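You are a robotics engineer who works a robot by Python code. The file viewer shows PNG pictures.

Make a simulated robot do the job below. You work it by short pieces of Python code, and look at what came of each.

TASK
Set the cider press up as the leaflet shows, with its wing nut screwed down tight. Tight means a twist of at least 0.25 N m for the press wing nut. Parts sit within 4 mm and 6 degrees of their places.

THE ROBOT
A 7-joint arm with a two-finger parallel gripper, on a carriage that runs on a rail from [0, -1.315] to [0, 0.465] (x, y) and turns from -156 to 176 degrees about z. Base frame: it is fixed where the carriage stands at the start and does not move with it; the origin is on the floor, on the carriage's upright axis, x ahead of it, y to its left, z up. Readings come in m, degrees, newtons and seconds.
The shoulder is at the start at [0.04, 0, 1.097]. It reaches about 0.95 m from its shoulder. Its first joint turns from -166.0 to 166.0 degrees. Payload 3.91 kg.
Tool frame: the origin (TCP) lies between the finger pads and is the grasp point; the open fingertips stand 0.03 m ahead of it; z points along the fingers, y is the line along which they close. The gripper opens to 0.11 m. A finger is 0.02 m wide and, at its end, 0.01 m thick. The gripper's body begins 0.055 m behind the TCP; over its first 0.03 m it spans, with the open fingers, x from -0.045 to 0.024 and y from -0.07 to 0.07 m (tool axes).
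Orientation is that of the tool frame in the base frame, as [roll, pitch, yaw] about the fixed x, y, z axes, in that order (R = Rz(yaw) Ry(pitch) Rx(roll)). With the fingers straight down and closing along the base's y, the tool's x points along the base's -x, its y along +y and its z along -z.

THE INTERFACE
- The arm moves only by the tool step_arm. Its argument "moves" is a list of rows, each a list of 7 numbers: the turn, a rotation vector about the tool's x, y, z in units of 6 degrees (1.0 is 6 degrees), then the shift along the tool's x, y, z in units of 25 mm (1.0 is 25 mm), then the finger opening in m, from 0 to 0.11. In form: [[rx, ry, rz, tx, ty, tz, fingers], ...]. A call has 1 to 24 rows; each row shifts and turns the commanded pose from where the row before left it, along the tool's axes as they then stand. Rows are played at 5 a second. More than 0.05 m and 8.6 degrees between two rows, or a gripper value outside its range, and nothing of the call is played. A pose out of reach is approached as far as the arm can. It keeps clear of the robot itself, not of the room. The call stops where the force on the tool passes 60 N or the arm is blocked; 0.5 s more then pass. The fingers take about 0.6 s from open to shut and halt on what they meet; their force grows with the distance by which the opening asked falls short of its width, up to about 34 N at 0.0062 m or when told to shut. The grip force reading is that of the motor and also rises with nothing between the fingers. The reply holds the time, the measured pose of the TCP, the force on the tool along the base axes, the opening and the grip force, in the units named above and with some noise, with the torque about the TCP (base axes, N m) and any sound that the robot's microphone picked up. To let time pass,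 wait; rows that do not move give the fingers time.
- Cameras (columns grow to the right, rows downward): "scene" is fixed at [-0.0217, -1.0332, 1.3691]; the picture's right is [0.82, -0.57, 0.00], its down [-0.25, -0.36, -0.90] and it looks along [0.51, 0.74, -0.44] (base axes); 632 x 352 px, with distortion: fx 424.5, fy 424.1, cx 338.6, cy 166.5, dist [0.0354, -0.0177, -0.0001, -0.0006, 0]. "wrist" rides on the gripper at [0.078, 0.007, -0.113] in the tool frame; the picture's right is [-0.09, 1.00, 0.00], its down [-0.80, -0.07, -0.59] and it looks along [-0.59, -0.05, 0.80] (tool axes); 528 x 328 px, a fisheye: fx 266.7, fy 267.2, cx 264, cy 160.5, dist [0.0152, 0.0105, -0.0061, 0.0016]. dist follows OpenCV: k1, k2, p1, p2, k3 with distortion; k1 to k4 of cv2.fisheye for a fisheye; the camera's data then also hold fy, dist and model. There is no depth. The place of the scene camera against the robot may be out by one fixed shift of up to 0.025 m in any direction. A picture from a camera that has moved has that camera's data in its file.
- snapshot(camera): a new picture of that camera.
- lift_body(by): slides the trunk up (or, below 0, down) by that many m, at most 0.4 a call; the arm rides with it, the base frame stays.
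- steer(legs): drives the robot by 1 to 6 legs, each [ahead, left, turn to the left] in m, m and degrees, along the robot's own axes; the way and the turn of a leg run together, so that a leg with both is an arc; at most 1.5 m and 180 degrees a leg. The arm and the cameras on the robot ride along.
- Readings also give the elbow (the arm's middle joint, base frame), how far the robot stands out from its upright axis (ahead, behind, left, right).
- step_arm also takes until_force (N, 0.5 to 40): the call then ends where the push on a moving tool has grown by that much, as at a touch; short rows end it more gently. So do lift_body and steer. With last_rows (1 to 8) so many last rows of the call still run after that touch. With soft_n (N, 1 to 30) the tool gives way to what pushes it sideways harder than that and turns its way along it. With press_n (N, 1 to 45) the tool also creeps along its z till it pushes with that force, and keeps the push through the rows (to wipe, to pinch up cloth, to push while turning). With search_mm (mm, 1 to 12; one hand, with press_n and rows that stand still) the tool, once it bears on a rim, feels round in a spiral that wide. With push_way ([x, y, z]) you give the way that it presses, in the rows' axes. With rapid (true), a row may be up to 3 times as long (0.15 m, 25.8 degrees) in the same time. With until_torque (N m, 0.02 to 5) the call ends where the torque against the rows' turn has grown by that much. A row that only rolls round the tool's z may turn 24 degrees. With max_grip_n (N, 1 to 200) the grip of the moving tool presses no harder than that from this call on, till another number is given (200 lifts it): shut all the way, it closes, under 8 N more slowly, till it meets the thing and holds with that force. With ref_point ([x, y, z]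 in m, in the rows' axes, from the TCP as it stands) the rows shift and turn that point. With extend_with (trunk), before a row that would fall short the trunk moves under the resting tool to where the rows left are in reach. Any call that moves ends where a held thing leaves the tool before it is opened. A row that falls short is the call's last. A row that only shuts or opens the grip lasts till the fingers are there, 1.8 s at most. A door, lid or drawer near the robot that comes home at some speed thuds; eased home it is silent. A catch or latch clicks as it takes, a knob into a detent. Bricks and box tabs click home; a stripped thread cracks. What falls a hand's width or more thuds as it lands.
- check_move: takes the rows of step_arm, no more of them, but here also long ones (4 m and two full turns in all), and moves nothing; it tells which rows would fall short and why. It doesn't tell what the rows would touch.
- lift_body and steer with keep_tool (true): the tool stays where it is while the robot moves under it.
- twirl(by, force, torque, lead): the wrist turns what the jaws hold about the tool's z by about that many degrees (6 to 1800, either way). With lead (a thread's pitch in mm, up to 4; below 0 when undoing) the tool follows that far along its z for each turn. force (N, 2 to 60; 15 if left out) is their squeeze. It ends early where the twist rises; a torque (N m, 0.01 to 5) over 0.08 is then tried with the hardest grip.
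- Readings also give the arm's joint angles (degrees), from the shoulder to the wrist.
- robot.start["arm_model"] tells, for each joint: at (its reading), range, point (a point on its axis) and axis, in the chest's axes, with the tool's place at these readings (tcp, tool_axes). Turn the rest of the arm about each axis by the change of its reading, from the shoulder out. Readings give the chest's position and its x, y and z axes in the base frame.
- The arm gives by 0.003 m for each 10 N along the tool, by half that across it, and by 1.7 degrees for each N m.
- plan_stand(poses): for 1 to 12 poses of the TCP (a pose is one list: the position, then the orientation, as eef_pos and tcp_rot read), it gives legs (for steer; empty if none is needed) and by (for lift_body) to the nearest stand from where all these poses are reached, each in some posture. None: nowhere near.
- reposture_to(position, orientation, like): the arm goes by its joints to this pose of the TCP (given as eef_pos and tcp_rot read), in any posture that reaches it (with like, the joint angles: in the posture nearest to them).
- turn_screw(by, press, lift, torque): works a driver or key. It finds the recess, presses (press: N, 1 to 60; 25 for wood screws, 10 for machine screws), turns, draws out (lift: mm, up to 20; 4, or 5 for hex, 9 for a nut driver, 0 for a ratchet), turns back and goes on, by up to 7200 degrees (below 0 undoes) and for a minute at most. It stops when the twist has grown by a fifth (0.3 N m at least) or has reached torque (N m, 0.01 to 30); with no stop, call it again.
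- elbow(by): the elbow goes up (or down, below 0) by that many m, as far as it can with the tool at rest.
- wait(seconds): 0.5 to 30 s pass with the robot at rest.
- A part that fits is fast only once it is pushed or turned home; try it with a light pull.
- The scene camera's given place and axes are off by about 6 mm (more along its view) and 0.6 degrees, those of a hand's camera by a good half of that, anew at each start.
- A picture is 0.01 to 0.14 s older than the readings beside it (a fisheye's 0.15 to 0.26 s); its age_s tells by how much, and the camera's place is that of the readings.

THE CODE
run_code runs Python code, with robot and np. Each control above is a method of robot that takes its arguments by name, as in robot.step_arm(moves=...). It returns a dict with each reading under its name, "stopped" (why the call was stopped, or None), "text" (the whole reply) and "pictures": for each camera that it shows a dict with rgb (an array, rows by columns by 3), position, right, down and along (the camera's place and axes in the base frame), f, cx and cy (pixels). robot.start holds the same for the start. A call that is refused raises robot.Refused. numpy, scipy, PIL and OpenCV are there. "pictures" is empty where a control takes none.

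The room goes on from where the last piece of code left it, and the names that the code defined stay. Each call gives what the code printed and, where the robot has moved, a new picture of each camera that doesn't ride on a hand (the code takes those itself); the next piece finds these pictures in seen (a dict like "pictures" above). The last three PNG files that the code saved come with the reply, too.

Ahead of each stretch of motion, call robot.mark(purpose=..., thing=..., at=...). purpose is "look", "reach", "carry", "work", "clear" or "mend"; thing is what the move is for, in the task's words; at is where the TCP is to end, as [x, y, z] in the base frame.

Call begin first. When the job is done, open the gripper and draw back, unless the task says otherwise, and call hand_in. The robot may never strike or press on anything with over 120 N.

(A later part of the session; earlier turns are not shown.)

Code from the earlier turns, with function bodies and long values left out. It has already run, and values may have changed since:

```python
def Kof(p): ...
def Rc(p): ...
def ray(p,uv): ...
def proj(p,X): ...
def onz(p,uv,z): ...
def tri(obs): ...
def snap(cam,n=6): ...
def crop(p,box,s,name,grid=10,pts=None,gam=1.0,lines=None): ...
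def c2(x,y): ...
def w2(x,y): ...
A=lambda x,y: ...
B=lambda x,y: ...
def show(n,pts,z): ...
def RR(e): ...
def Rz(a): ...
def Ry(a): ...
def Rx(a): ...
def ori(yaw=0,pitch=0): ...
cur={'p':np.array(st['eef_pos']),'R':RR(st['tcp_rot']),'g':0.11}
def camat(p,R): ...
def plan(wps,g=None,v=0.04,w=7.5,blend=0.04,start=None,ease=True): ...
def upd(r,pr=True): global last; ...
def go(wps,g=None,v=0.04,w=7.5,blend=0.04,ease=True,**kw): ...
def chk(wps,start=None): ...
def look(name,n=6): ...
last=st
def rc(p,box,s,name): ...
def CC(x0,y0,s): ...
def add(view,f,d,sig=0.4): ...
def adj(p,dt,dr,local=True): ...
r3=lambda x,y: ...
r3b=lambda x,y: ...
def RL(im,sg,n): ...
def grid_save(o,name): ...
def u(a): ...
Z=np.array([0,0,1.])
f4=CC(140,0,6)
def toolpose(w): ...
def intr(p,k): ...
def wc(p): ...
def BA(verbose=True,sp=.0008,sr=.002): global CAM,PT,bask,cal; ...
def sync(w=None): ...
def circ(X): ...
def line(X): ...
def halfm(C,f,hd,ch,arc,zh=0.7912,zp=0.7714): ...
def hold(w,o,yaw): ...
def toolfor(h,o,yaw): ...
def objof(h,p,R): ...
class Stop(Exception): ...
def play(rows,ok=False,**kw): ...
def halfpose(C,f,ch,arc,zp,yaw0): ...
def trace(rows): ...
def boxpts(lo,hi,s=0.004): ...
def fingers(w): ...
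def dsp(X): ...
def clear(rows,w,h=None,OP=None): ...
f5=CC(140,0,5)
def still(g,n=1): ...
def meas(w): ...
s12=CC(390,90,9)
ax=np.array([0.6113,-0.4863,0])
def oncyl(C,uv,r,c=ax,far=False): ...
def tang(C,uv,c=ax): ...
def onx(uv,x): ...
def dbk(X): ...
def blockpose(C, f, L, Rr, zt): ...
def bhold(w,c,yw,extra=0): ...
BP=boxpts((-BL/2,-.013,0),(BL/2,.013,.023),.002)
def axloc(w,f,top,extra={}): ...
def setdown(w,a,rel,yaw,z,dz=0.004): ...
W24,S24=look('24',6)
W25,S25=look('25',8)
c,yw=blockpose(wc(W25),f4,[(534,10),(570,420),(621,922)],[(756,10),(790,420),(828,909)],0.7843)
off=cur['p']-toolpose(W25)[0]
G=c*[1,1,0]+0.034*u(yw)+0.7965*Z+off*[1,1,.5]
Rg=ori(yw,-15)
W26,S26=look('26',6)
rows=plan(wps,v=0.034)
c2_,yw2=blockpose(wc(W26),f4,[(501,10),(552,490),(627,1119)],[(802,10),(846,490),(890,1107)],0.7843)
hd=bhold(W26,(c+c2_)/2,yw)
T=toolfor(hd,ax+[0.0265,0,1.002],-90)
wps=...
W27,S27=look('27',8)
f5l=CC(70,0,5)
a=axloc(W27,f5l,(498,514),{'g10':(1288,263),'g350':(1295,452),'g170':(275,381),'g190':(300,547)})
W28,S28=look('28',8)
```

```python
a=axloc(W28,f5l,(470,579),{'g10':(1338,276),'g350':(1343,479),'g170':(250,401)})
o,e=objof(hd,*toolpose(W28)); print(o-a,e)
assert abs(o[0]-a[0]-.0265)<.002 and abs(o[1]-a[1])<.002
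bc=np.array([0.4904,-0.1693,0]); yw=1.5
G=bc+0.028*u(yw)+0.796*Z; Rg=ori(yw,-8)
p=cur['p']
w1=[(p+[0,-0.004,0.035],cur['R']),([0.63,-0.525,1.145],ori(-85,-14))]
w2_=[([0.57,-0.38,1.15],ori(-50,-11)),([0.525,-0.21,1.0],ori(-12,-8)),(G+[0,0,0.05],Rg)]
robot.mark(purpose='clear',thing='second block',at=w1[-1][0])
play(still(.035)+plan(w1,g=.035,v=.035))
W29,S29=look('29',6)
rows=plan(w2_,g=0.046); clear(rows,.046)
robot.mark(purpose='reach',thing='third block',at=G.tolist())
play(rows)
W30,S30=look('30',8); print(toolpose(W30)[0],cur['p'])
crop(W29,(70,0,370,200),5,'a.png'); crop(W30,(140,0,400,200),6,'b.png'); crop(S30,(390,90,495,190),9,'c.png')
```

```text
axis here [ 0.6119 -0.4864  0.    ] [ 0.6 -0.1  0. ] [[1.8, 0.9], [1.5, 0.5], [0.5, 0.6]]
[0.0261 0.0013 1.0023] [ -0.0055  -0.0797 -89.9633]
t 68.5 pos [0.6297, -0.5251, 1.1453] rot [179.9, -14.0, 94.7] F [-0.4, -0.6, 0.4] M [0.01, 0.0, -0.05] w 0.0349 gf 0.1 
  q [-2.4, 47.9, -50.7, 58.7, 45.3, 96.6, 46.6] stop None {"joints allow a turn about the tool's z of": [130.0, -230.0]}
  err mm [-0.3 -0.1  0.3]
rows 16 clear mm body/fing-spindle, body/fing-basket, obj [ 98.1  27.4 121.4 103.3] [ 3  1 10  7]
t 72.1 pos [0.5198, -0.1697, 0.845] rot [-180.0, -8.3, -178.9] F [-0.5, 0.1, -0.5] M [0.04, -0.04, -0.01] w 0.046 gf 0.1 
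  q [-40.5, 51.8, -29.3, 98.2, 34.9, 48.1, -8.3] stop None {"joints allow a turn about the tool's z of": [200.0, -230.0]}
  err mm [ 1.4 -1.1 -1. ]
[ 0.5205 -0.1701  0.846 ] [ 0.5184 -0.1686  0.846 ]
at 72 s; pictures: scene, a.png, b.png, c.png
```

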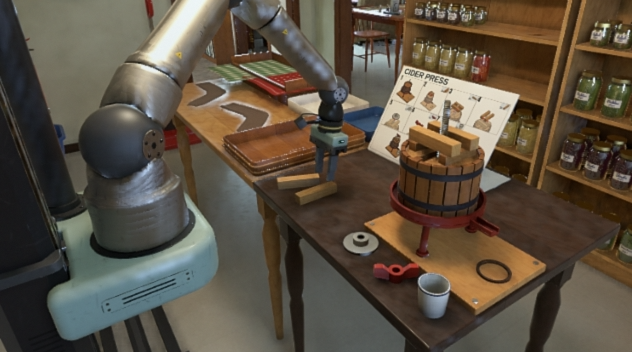

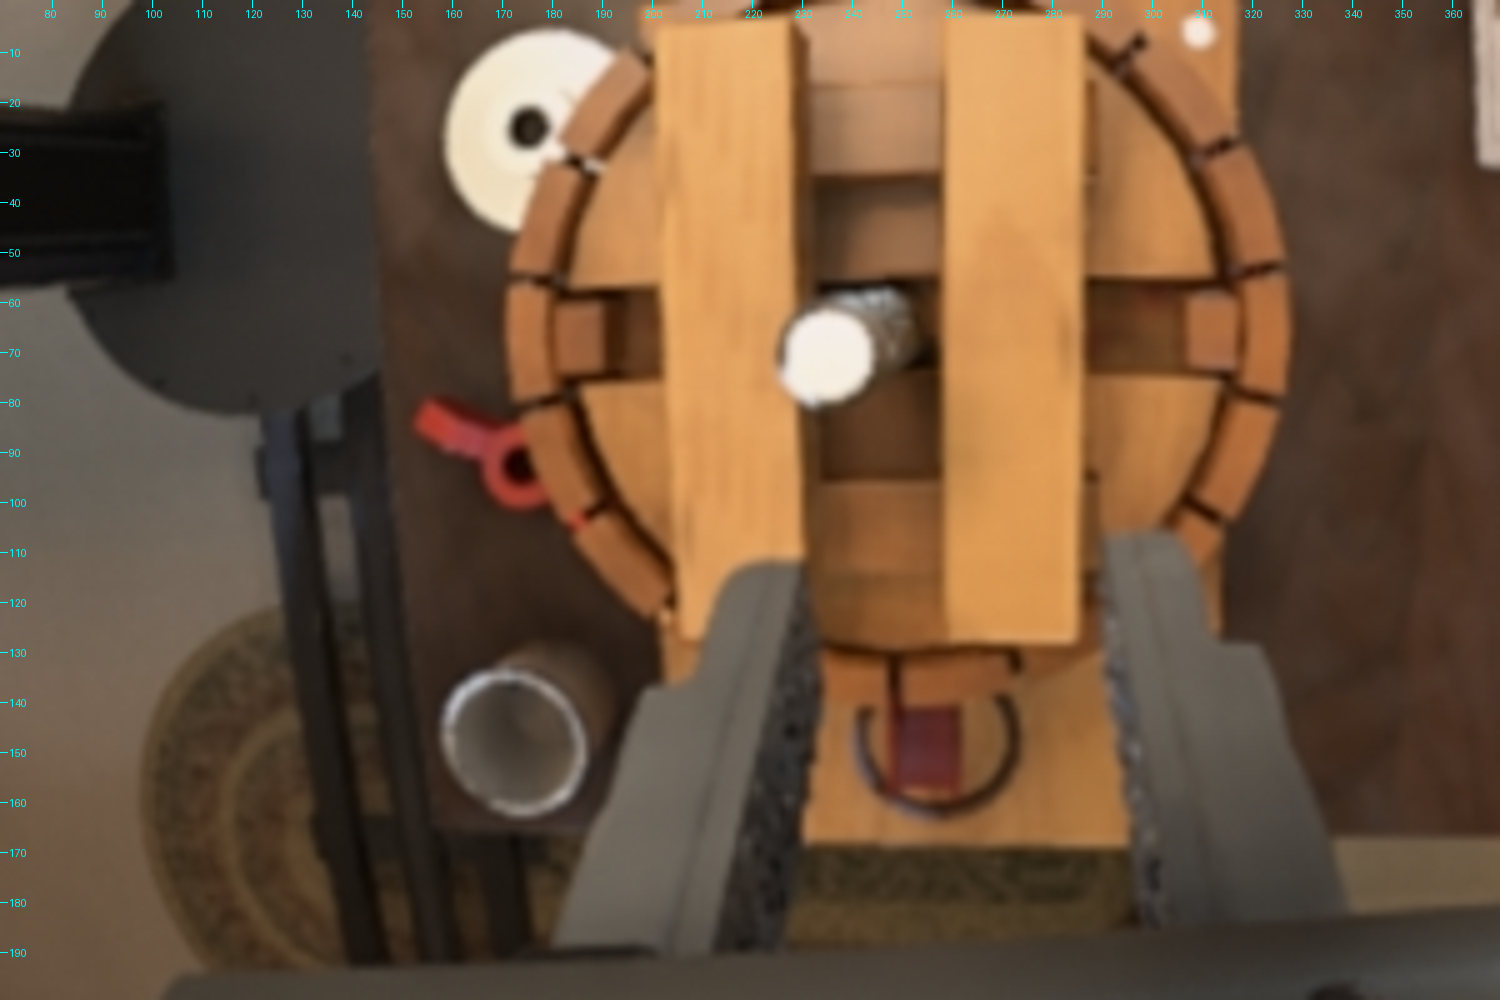

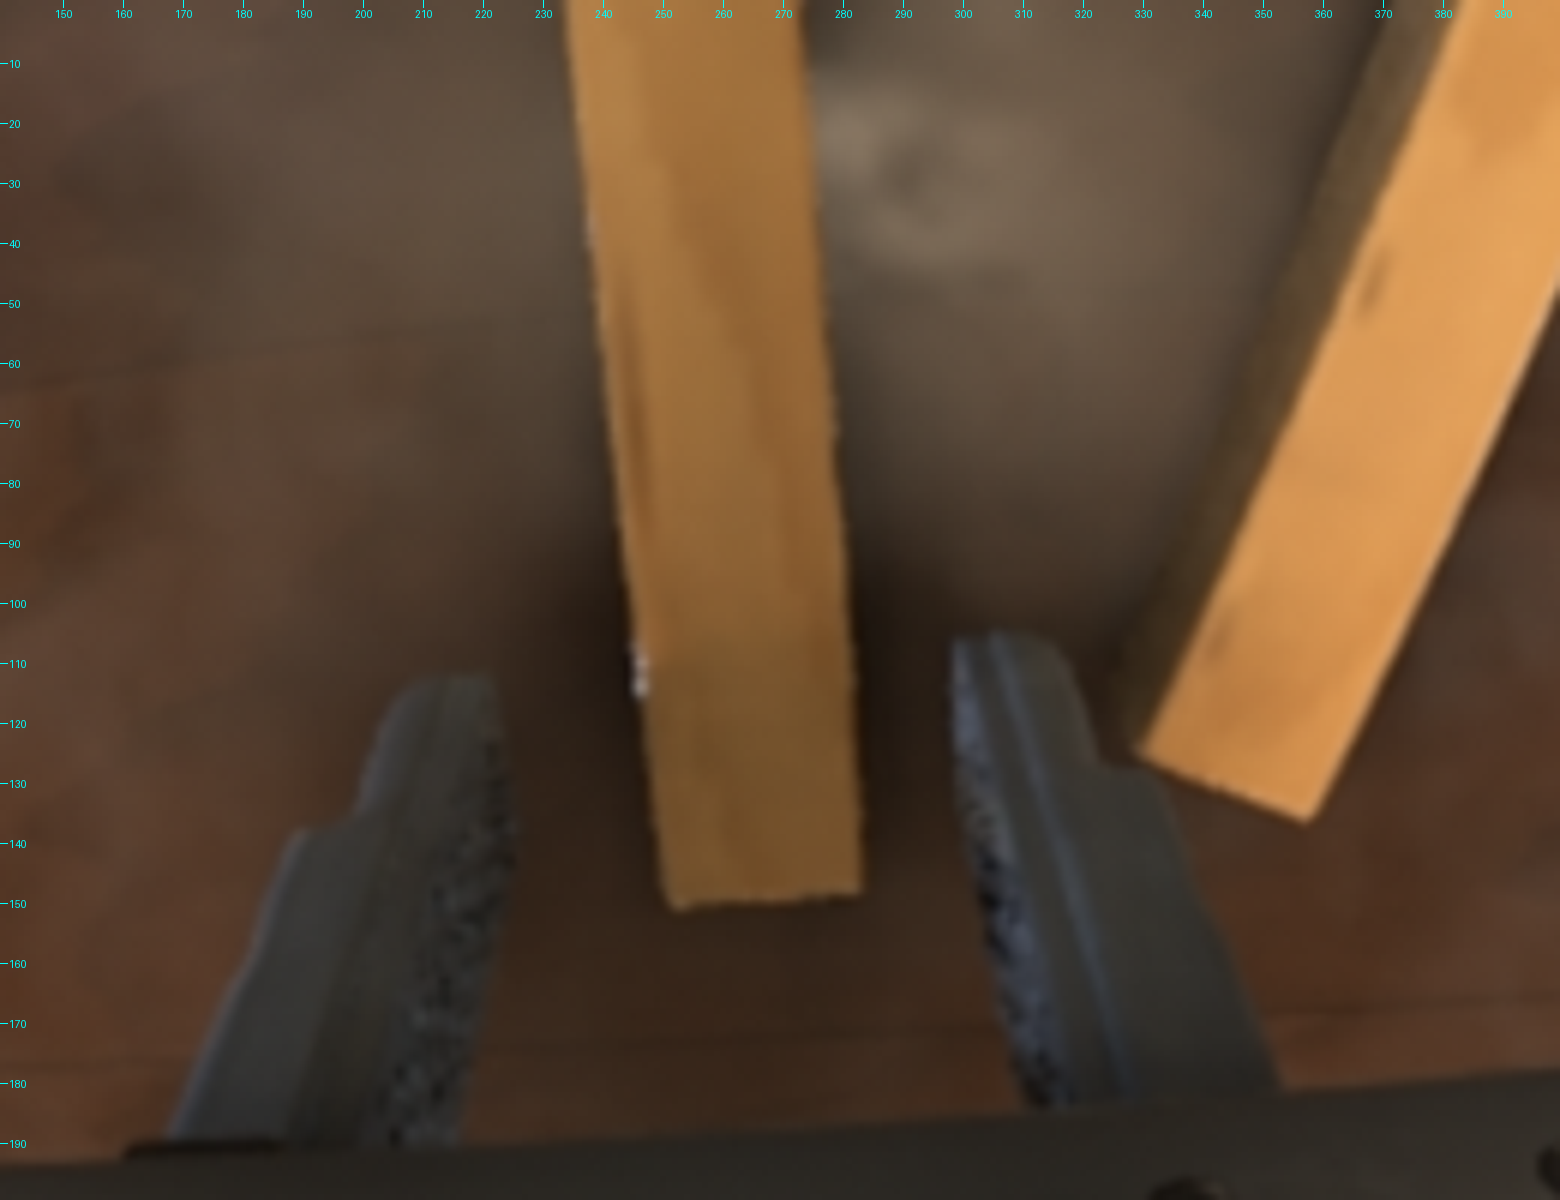

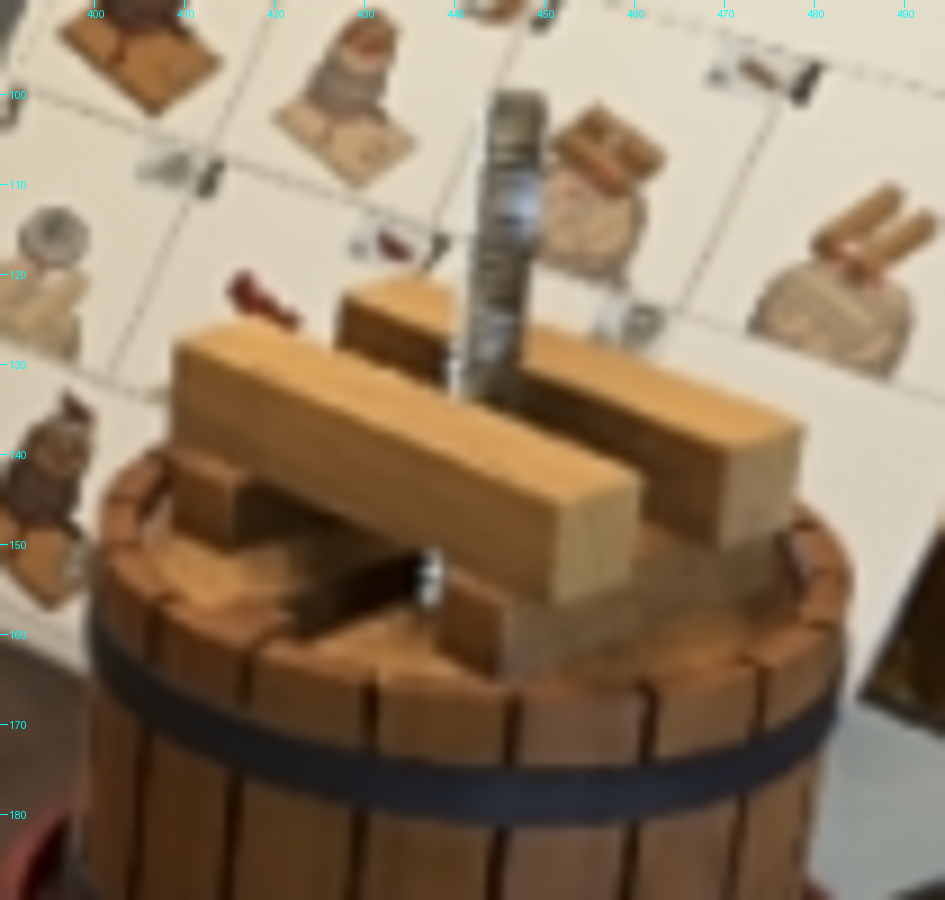

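```python
a=axloc(W29,f5l,(828,357),{'g10':(1260,269),'g350':(1255,398),'g170':(533,279),'g190':(545,403)})
for Q in ([(654,28),(790,17),(806,637),(682,639)],[(945,14),(1083,15),(1078,642),(947,642)]):
    X=onz(wc(W29),[f5l(*q) for q in Q],1.0245)-a; print(X.mean(0),X[:,:2].tolist())
for q,s_ in [((682,639),(560,505)),((1078,642),(803,425)),((947,642),(728,447)),((654,28),(174,346)),((945,14),(342,296))]: print(tri([(wc(W29),f5l(*q)),(CAM['S'],s12(*s_))]))
c,yw=blockpose(wc(W30),f4,[(567,10),(611,420),(668,911)],[(801,10),(838,420),(864,892)],0.7843)
off=cur['p']-toolpose(W30)[0]
G=c*[1,1,0]+0.028*u(yw)+0.796*Z+off*[1,1,.5]; Rg=ori(yw,-8); print(G)
assert np.linalg.norm((G-cur['p'])[:2])<0.006
robot.mark(purpose='reach',thing='third block',at=G.tolist())
play(plan([(G,Rg)],v=0.02)+still(.046)+still(0.0))
assert last['gripper_width']>0.022
W31,S31=look('31',6); print(toolpose(W31)[0])
hd=bhold(W31,c,yw)
T=toolfor(hd,ax+[0,-0.0265,1.027],0); print(T[0])
wps=[([0.53,-0.19,0.93],Rg),([0.615,-0.39,1.155],T[1]),(T[0]+[0,-0.018,0.095],T[1]),(T[0]+[0.001,-0.002,0.014],T[1])]
rows=plan(wps,v=0.032,blend=0.03); clear(rows,.025,hd,BP); chk(wps)
crop(W31,(140,0,400,200),6,'a.png')
```

```text
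axis here [ 0.6111 -0.4867  0.    ] [-0.2 -0.4  0. ] [[-0.0, 0.7], [-0.2, 0.3], [-0.2, 1.0], [1.1, 0.8]]
[-0.0272  0.0017  1.0245] [[-0.04039271911646436, 0.06136433820085302], [-0.01474457107772631, 0.061664024714965515], [-0.014207986757088564, -0.057923388916163], [-0.039350009843510336, -0.058107109316919425]]
[0.0263 0.0012 1.0245] [[0.013630524137679179, 0.061302590812433166], [0.038668682907361585, 0.061293680902740566], [0.039273186055734155, -0.05876108616954778], [0.013606727177585487, -0.0589607621687388]]
(array([ 0.5717, -0.5447,  1.0246]), [[-0.1, -0.1], [0.1, 0.0]])
(array([ 0.6499, -0.545 ,  1.0243]), [[-0.4, -0.5], [0.4, -0.0]])
(array([ 0.6245, -0.5451,  1.0252]), [[-0.3, -0.3], [0.2, -0.0]])
(array([ 0.571 , -0.4258,  1.0233]), [[0.6, 0.7], [-0.4, -0.2]])
(array([ 0.6253, -0.426 ,  1.0239]), [[0.6, 0.8], [-0.4, -0.1]])
block [ 0.4892 -0.1698  0.7843] 1.3986497174989863 width 0.025841836955221714
[ 0.5151 -0.1676  0.796 ]
t 73.8 pos [0.5157, -0.1693, 0.7951] rot [-180.0, -8.3, -178.9] F [0.0, 0.1, -0.2] M [-0.01, 0.04, 0.0] w 0.0249 gf 34.0 
  q [-38.4, 56.7, -25.9, 97.6, 37.1, 43.2, -9.7] stop None {'mean force': [0.39, 0.37, 0.05], "joints allow a turn about the tool's z of": [200.0, -230.0]}
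  err mm [ 0.6 -1.7 -0.9]
[ 0.5157 -0.1705  0.7945]
along 0.026470817682931323 yaw 1.176235310974434
[ 0.6378 -0.5128  1.0605]
rows 23 clear mm body/fing-spindle, body/fing-basket, obj [ 38.7   7.5 101.2  57.4   8.5  55. ] [22 22  8 22 22 22]
every row is in reach
at 74 s; pictures: scene, a.png
```

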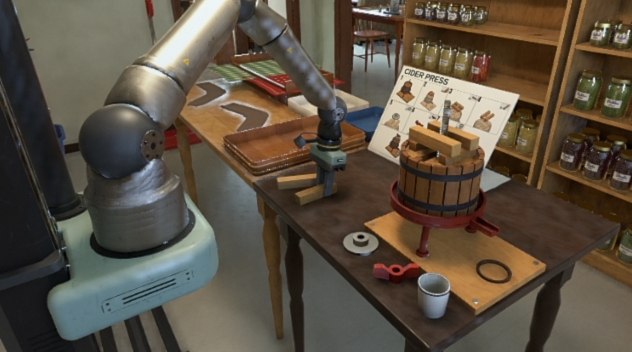

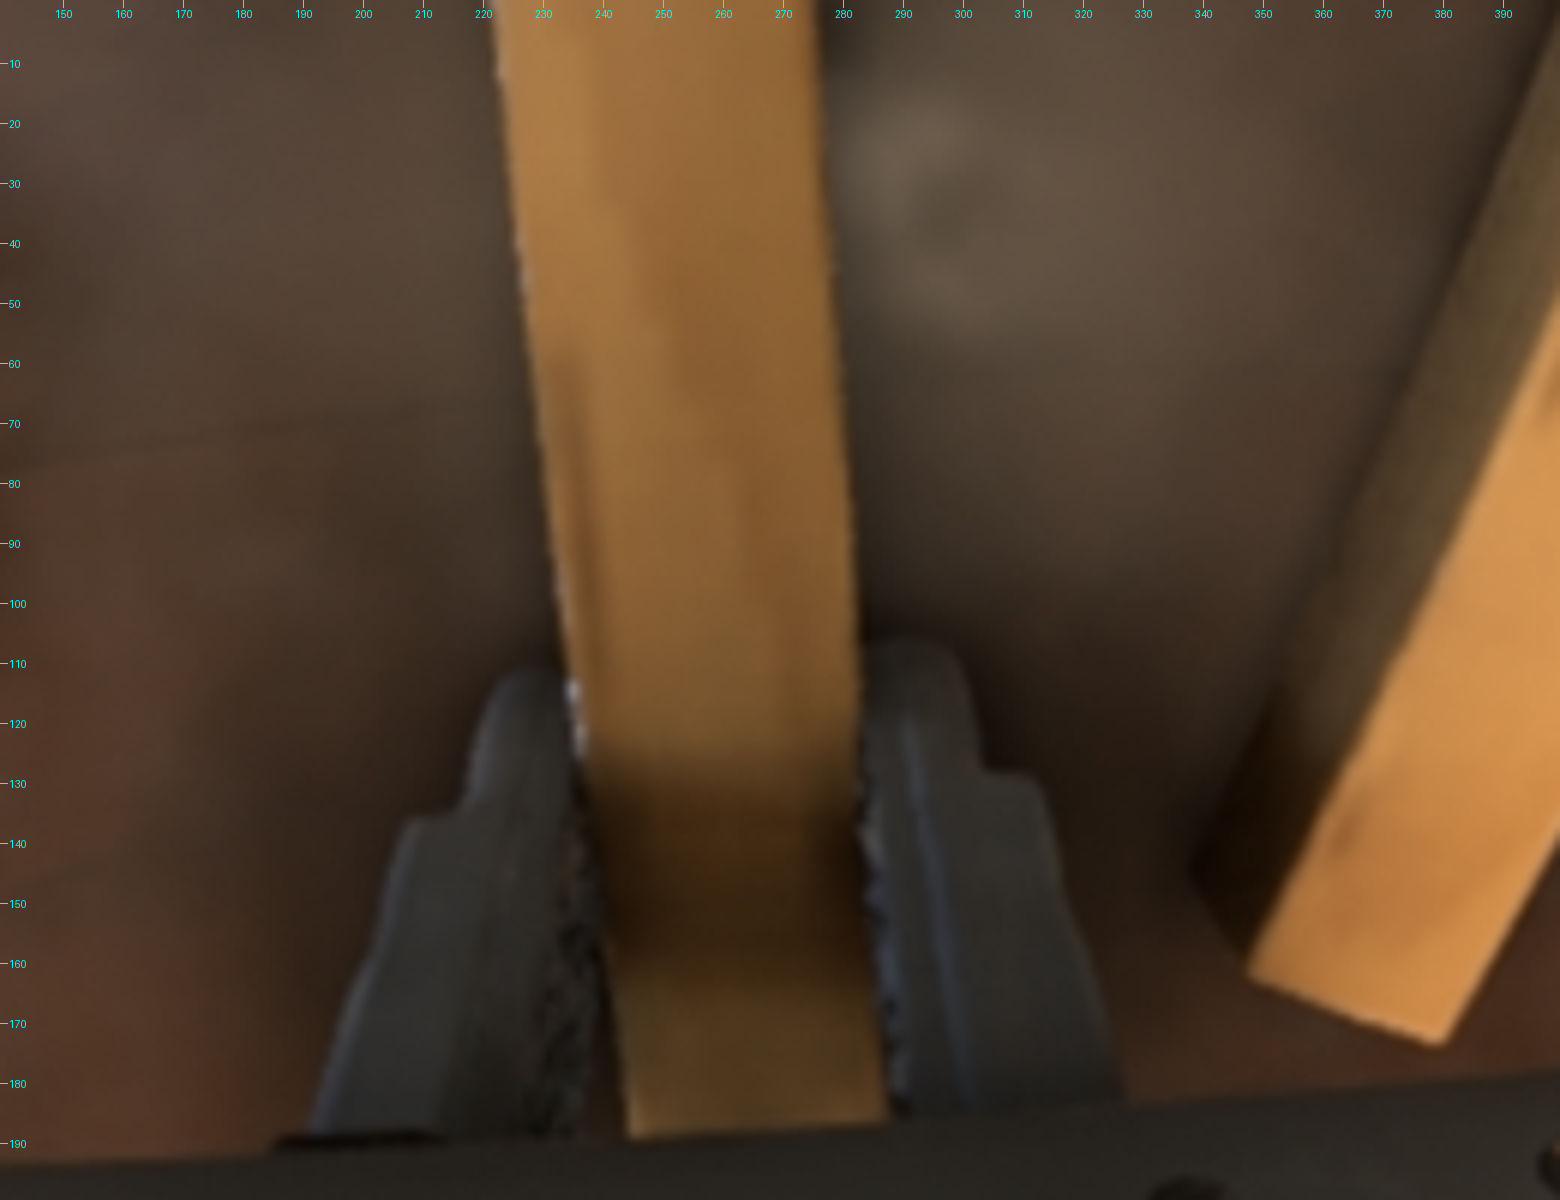

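```python
k=(onz(wc(W30),[f4(1135,753),f4(1310,825)],.7843)-onz(wc(W31),[f4(1246,974),f4(1443,1048)],.7843)); print(k)
hd=bhold(W31,c,yw,k.mean(0)@u(yw)*.6)
T=toolfor(hd,ax+[0,-0.0265,1.027],0)
robot.mark(purpose='carry',thing='third block',at=T[0].tolist())
play(rows)
W32,S32=look('32',8); print(toolpose(W32)[0],cur['p'])
crop(W32,(140,0,440,200),5,'a.png')
```

```text
[[ 0.0006 -0.0004  0.    ]
 [ 0.0013  0.001   0.    ]]
along 0.027062990242197816 yaw 1.176235310974434
t 78.9 pos [0.6398, -0.5148, 1.0758] rot [179.9, -8.2, -179.8] F [-0.3, -0.5, -0.4] M [0.01, -0.03, 0.02] w 0.0249 gf 34.2 
  q [-3.8, 49.7, -39.0, 61.1, 25.4, 85.2, -30.0] stop None {"joints allow a turn about the tool's z of": [220.0, -160.0]}
  err mm [1.  0.  1.3]
[ 0.6406 -0.5163  1.0751] [ 0.6388 -0.5148  1.0745]
at 79 s; pictures: scene, a.png
```

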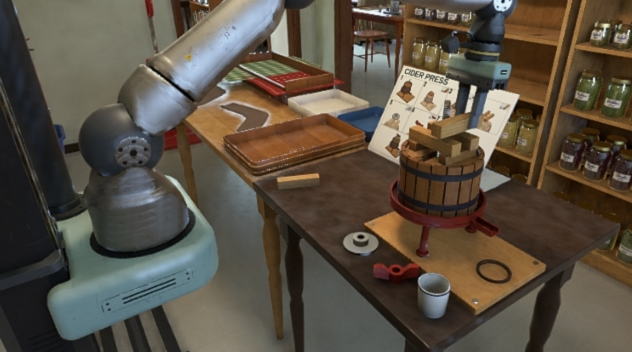

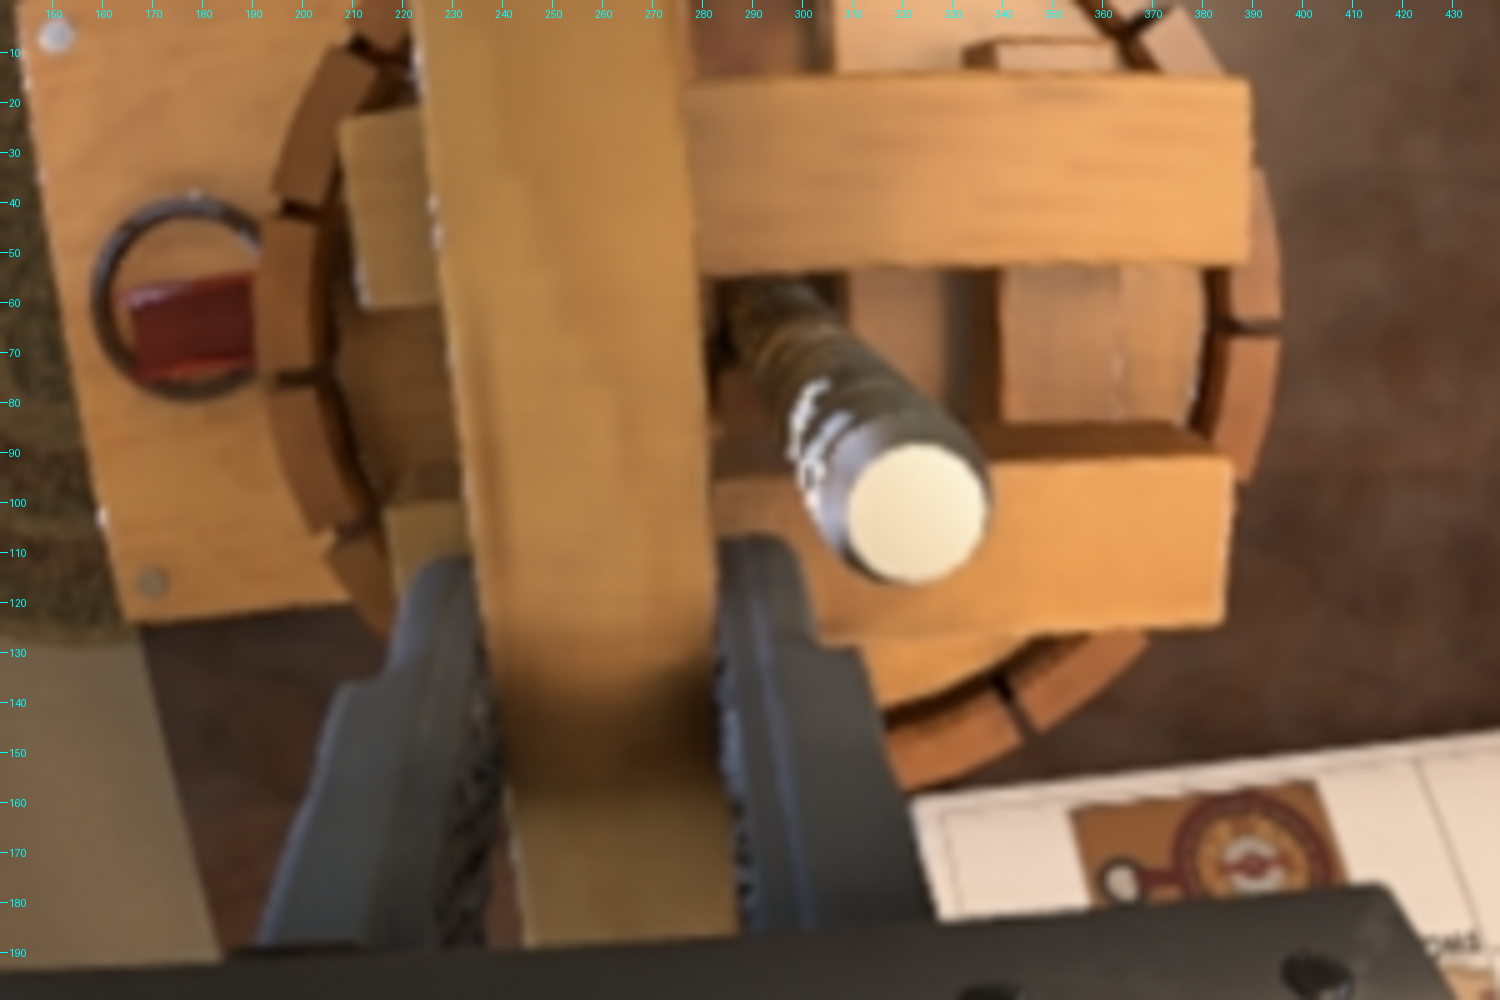

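```python
a=axloc(W32,f5,(916,513),{'g90':(1256,327),'g270':(288,380),'g30':(1018,715)})
setdown(W32,a,(0.0003,-0.0265),0,1.027)
W33,S33=look('33',8); print(sync(W33))
crop(W33,(140,0,440,200),5,'a.png')
```

```text
axis here [ 0.6118 -0.4868  0.    ] [ 0.5 -0.5  0. ] [[-0.2, -0.2], [-0.1, -1.4], [-0.1, -1.1]]
corr [-0.0014  0.0029 -0.0146]
t 80.3 pos [0.6368, -0.5116, 1.0636] rot [179.9, -8.3, -179.8] F [-1.3, 0.3, 0.3] M [-0.02, 0.01, -0.02] w 0.0249 gf 33.9 
  q [-4.4, 49.5, -38.7, 63.4, 25.2, 83.2, -30.1] stop stopped in row 5: the force on the tool changed by as much as was asked; the commanded pose now lies on the row's line, as far along as the tool got {"joints allow a turn about the tool's z of": [220.0, -160.0], 'stopped in row 5': "the force on the tool changed by as much as was asked; the commanded pose now lies on the row's line, as far along as the tool got"}
(array([ 0.6378, -0.513 ,  1.0638]), array([ 179.8189,   -8.1251, -179.7446]))
at 80 s; pictures: scene, a.png
```

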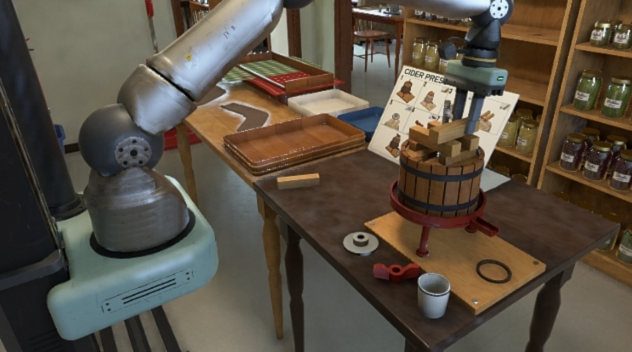

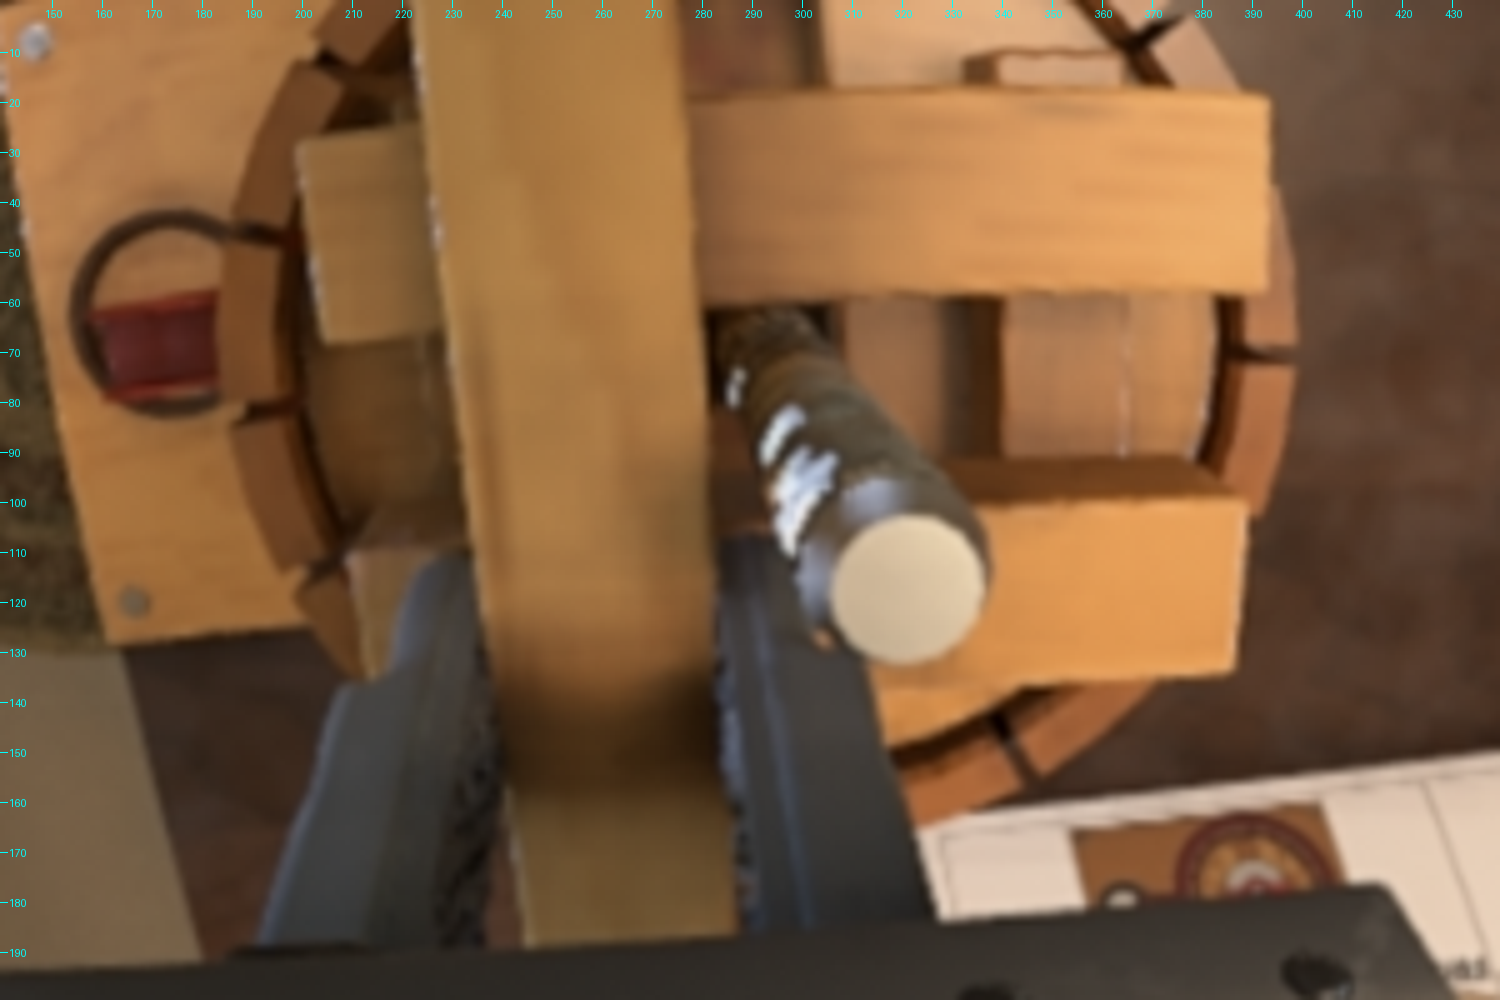

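```python
a=axloc(W33,f5,(908,589),{'g90':(1268,354),'g270':(256,412),'g30':(1022,755)})
o,e=objof(hd,*toolpose(W33)); print(o-a,e)
assert abs(o[0]-a[0])<.002 and abs(o[1]-a[1]+.0265)<.002
bc=np.array([0.4823,-0.0852,0]); yw=-22.2
G=bc+0.028*u(yw)+0.7965*Z; Rg=ori(yw,-8)
p=cur['p']
w1=[(p+[0.004,0,0.033],cur['R']),([0.648,-0.505,1.145],ori(-2,-8))]
w2_=[([0.59,-0.36,1.15],ori(-8,-8)),([0.52,-0.14,0.98],ori(-19,-8)),(G+[0,0,0.05],Rg)]
robot.mark(purpose='clear',thing='third block',at=w1[-1][0])
play(still(.035)+plan(w1,g=.035,v=.035))
W34,S34=look('34',6)
rows=plan(w2_,g=0.046); clear(rows,.046)
robot.mark(purpose='reach',thing='fourth block',at=G.tolist())
play(rows)
W35,S35=look('35',8); print(toolpose(W35)[0],cur['p'])
crop(W34,(140,0,440,200),5,'a.png'); crop(W35,(140,0,400,200),6,'b.png'); crop(S35,(390,90,495,190),9,'c.png')
```

```text
axis here [ 0.6118 -0.4865  0.    ] [ 0.5 -0.2  0. ] [[-0.3, 0.3], [0.1, -0.8], [-0.5, 0.4]]
[-0.001  -0.0265  1.0302] [ 0.1161 -0.1766  0.2293]
t 82.0 pos [0.6468, -0.5042, 1.1444] rot [179.8, -8.2, 177.8] F [0.1, 0.0, -0.4] M [0.0, -0.02, 0.02] w 0.035 gf 0.1 
  q [-1.8, 48.7, -38.3, 50.1, 24.5, 95.8, -24.5] stop None {"joints allow a turn about the tool's z of": [210.0, -160.0]}
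  err mm [-1.2  0.8 -0.6]
rows 16 clear mm body/fing-spindle, body/fing-basket, obj [106.8  26.2 144.5 110.8] [3 1 8 6]
t 85.7 pos [0.5098, -0.097, 0.847] rot [180.0, -8.1, 157.7] F [-0.4, 0.1, 0.2] M [0.0, -0.03, 0.04] w 0.0457 gf 0.0 
  q [-47.7, 53.3, -30.8, 95.6, 41.6, 49.6, 17.8] stop None {"joints allow a turn about the tool's z of": [170.0, -260.0]}
  err mm [ 1.6 -1.2  0.5]
[ 0.5094 -0.095   0.847 ] [ 0.5082 -0.0958  0.8465]
at 86 s; pictures: scene, a.png, b.png, c.png
```

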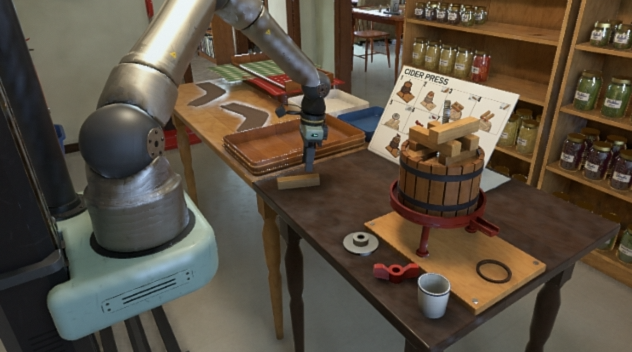

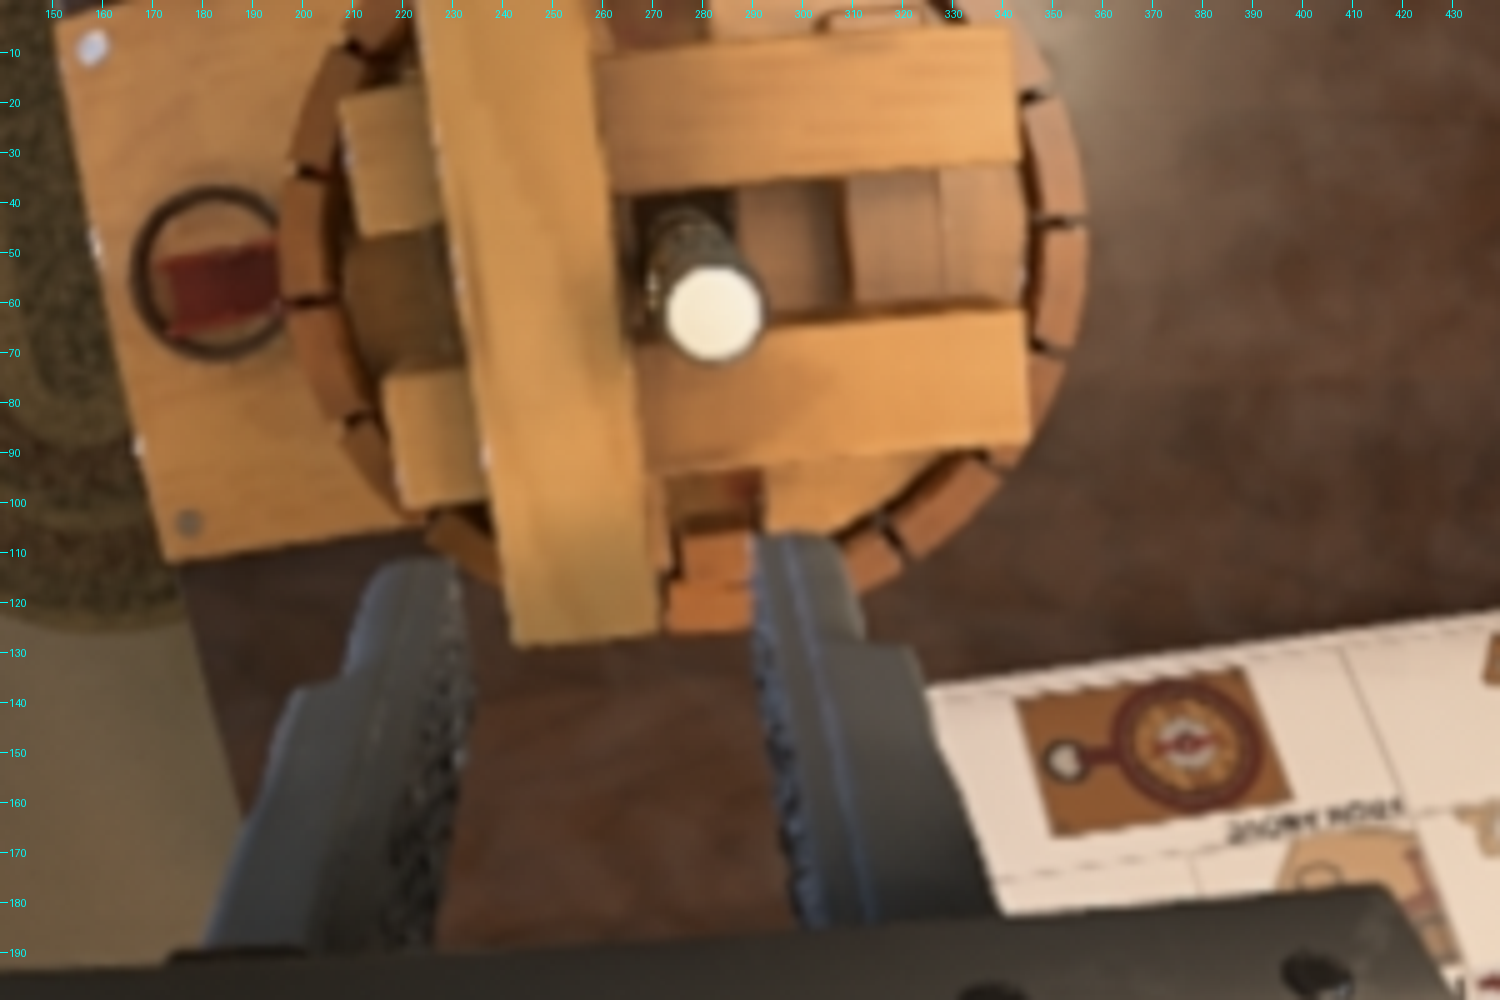

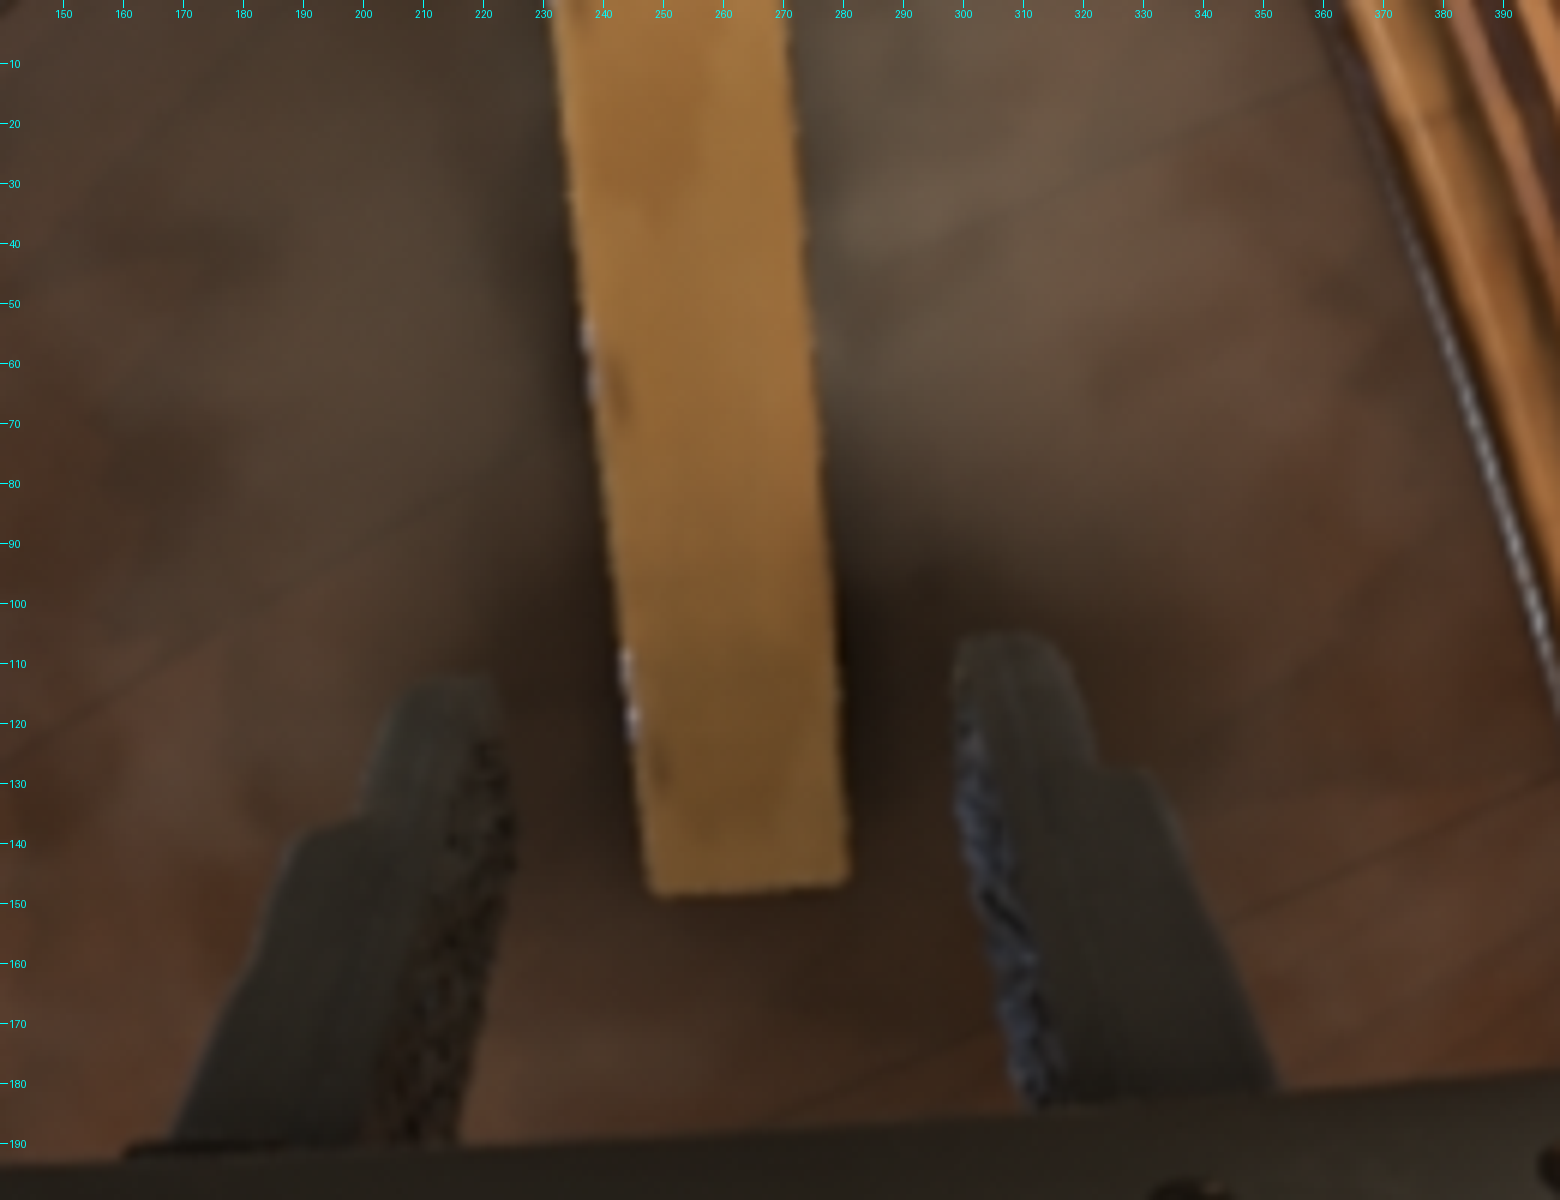

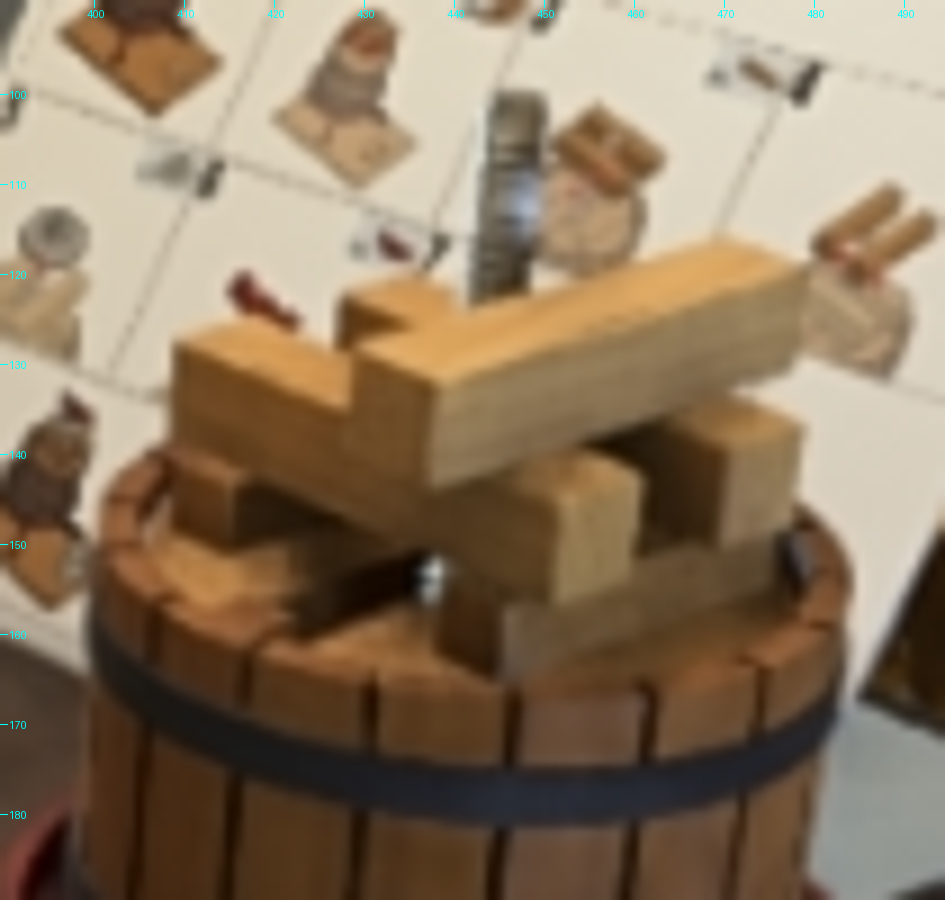

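```python
a=axloc(W34,f5,(714,313),{'g90':(1063,221),'g270':(308,302)})
print('blk3',onz(wc(W34),[f5(*q) for q in [(417,10),(590,10),(660,633),(513,647)]],1.05)-a)
c,yw=blockpose(wc(W35),f4,[(551,10),(595,420),(648,897)],[(787,10),(820,420),(852,884)],0.7843)
off=cur['p']-toolpose(W35)[0]
G=c*[1,1,0]+0.028*u(yw)+0.7965*Z+off*[1,1,.5]; Rg=ori(yw,-8); print(G)
assert np.linalg.norm((G-cur['p'])[:2])<0.006
robot.mark(purpose='reach',thing='fourth block',at=G.tolist())
play(plan([(G,Rg)],v=0.02)+still(.046)+still(0.0))
assert last['gripper_width']>0.022
W36,S36=look('36',6); print(toolpose(W36)[0])
hd=bhold(W36,c,yw)
T=toolfor(hd,ax+[0,0.0265,1.028],0); print(T[0])
wps=[([0.525,-0.13,0.93],ori(-19,-8)),([0.625,-0.36,1.115],T[1]),(T[0]+[0,0.03,0.04],T[1]),(T[0]+[0.001,0.003,0.014],T[1])]
rows=plan(wps,v=0.032,blend=0.04); clear(rows,.025,hd,BP)
robot.mark(purpose='carry',thing='fourth block',at=T[0].tolist())
play(rows)
W37,S37=look('37',8); print(toolpose(W37)[0],cur['p'])
crop(W36,(140,0,400,200),6,'a.png'); crop(W37,(70,0,370,200),5,'b.png'); crop(S37,(390,90,495,190),9,'c.png')
```

```text
axis here [ 0.6115 -0.4858  0.    ] [0.2 0.5 0. ] [[-0.8, 1.3], [-0.7, 0.0]]
blk3 [[-0.0506 -0.0391  1.05  ]
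 [-0.0464 -0.0122  1.05  ]
 [ 0.0603 -0.0133  1.05  ]
 [ 0.0598 -0.0396  1.05  ]]
block [ 0.4794 -0.0836  0.7843] -22.342521922879428 width 0.02626592304340203
[ 0.5041 -0.095   0.7963]
t 87.7 pos [0.5053, -0.0931, 0.7975] rot [179.9, -8.2, 157.7] F [0.5, -0.1, 0.4] M [-0.02, 0.02, -0.01] w 0.0251 gf 33.6 
  q [-45.8, 58.1, -27.4, 94.9, 44.0, 44.9, 16.1] stop None {'mean force': [-0.06, -0.01, -0.1], "joints allow a turn about the tool's z of": [170.0, -260.0]}
  err mm [1.2 1.9 1.2]
[ 0.5051 -0.0945  0.7964]
along 0.027956970780466016 yaw -22.40737640799223
[ 0.6393 -0.4598  1.0634]
rows 19 clear mm body/fing-spindle, body/fing-basket, obj [ 41.6   9.4 115.1  60.3   9.5  56. ] [18 18 10 18 18 18]
t 91.9 pos [0.6404, -0.4583, 1.0757] rot [179.8, -8.1, 179.6] F [-0.6, -0.4, -0.8] M [-0.03, -0.02, -0.02] w 0.0251 gf 34.2 
  q [-9.5, 47.3, -37.9, 64.9, 24.5, 83.8, -24.6] stop None {"joints allow a turn about the tool's z of": [210.0, -170.0]}
  err mm [ 0.1 -1.5 -1.7]
[ 0.6407 -0.4575  1.0778] [ 0.6403 -0.4568  1.0774]
at 92 s; pictures: scene, a.png, b.png, c.png
```

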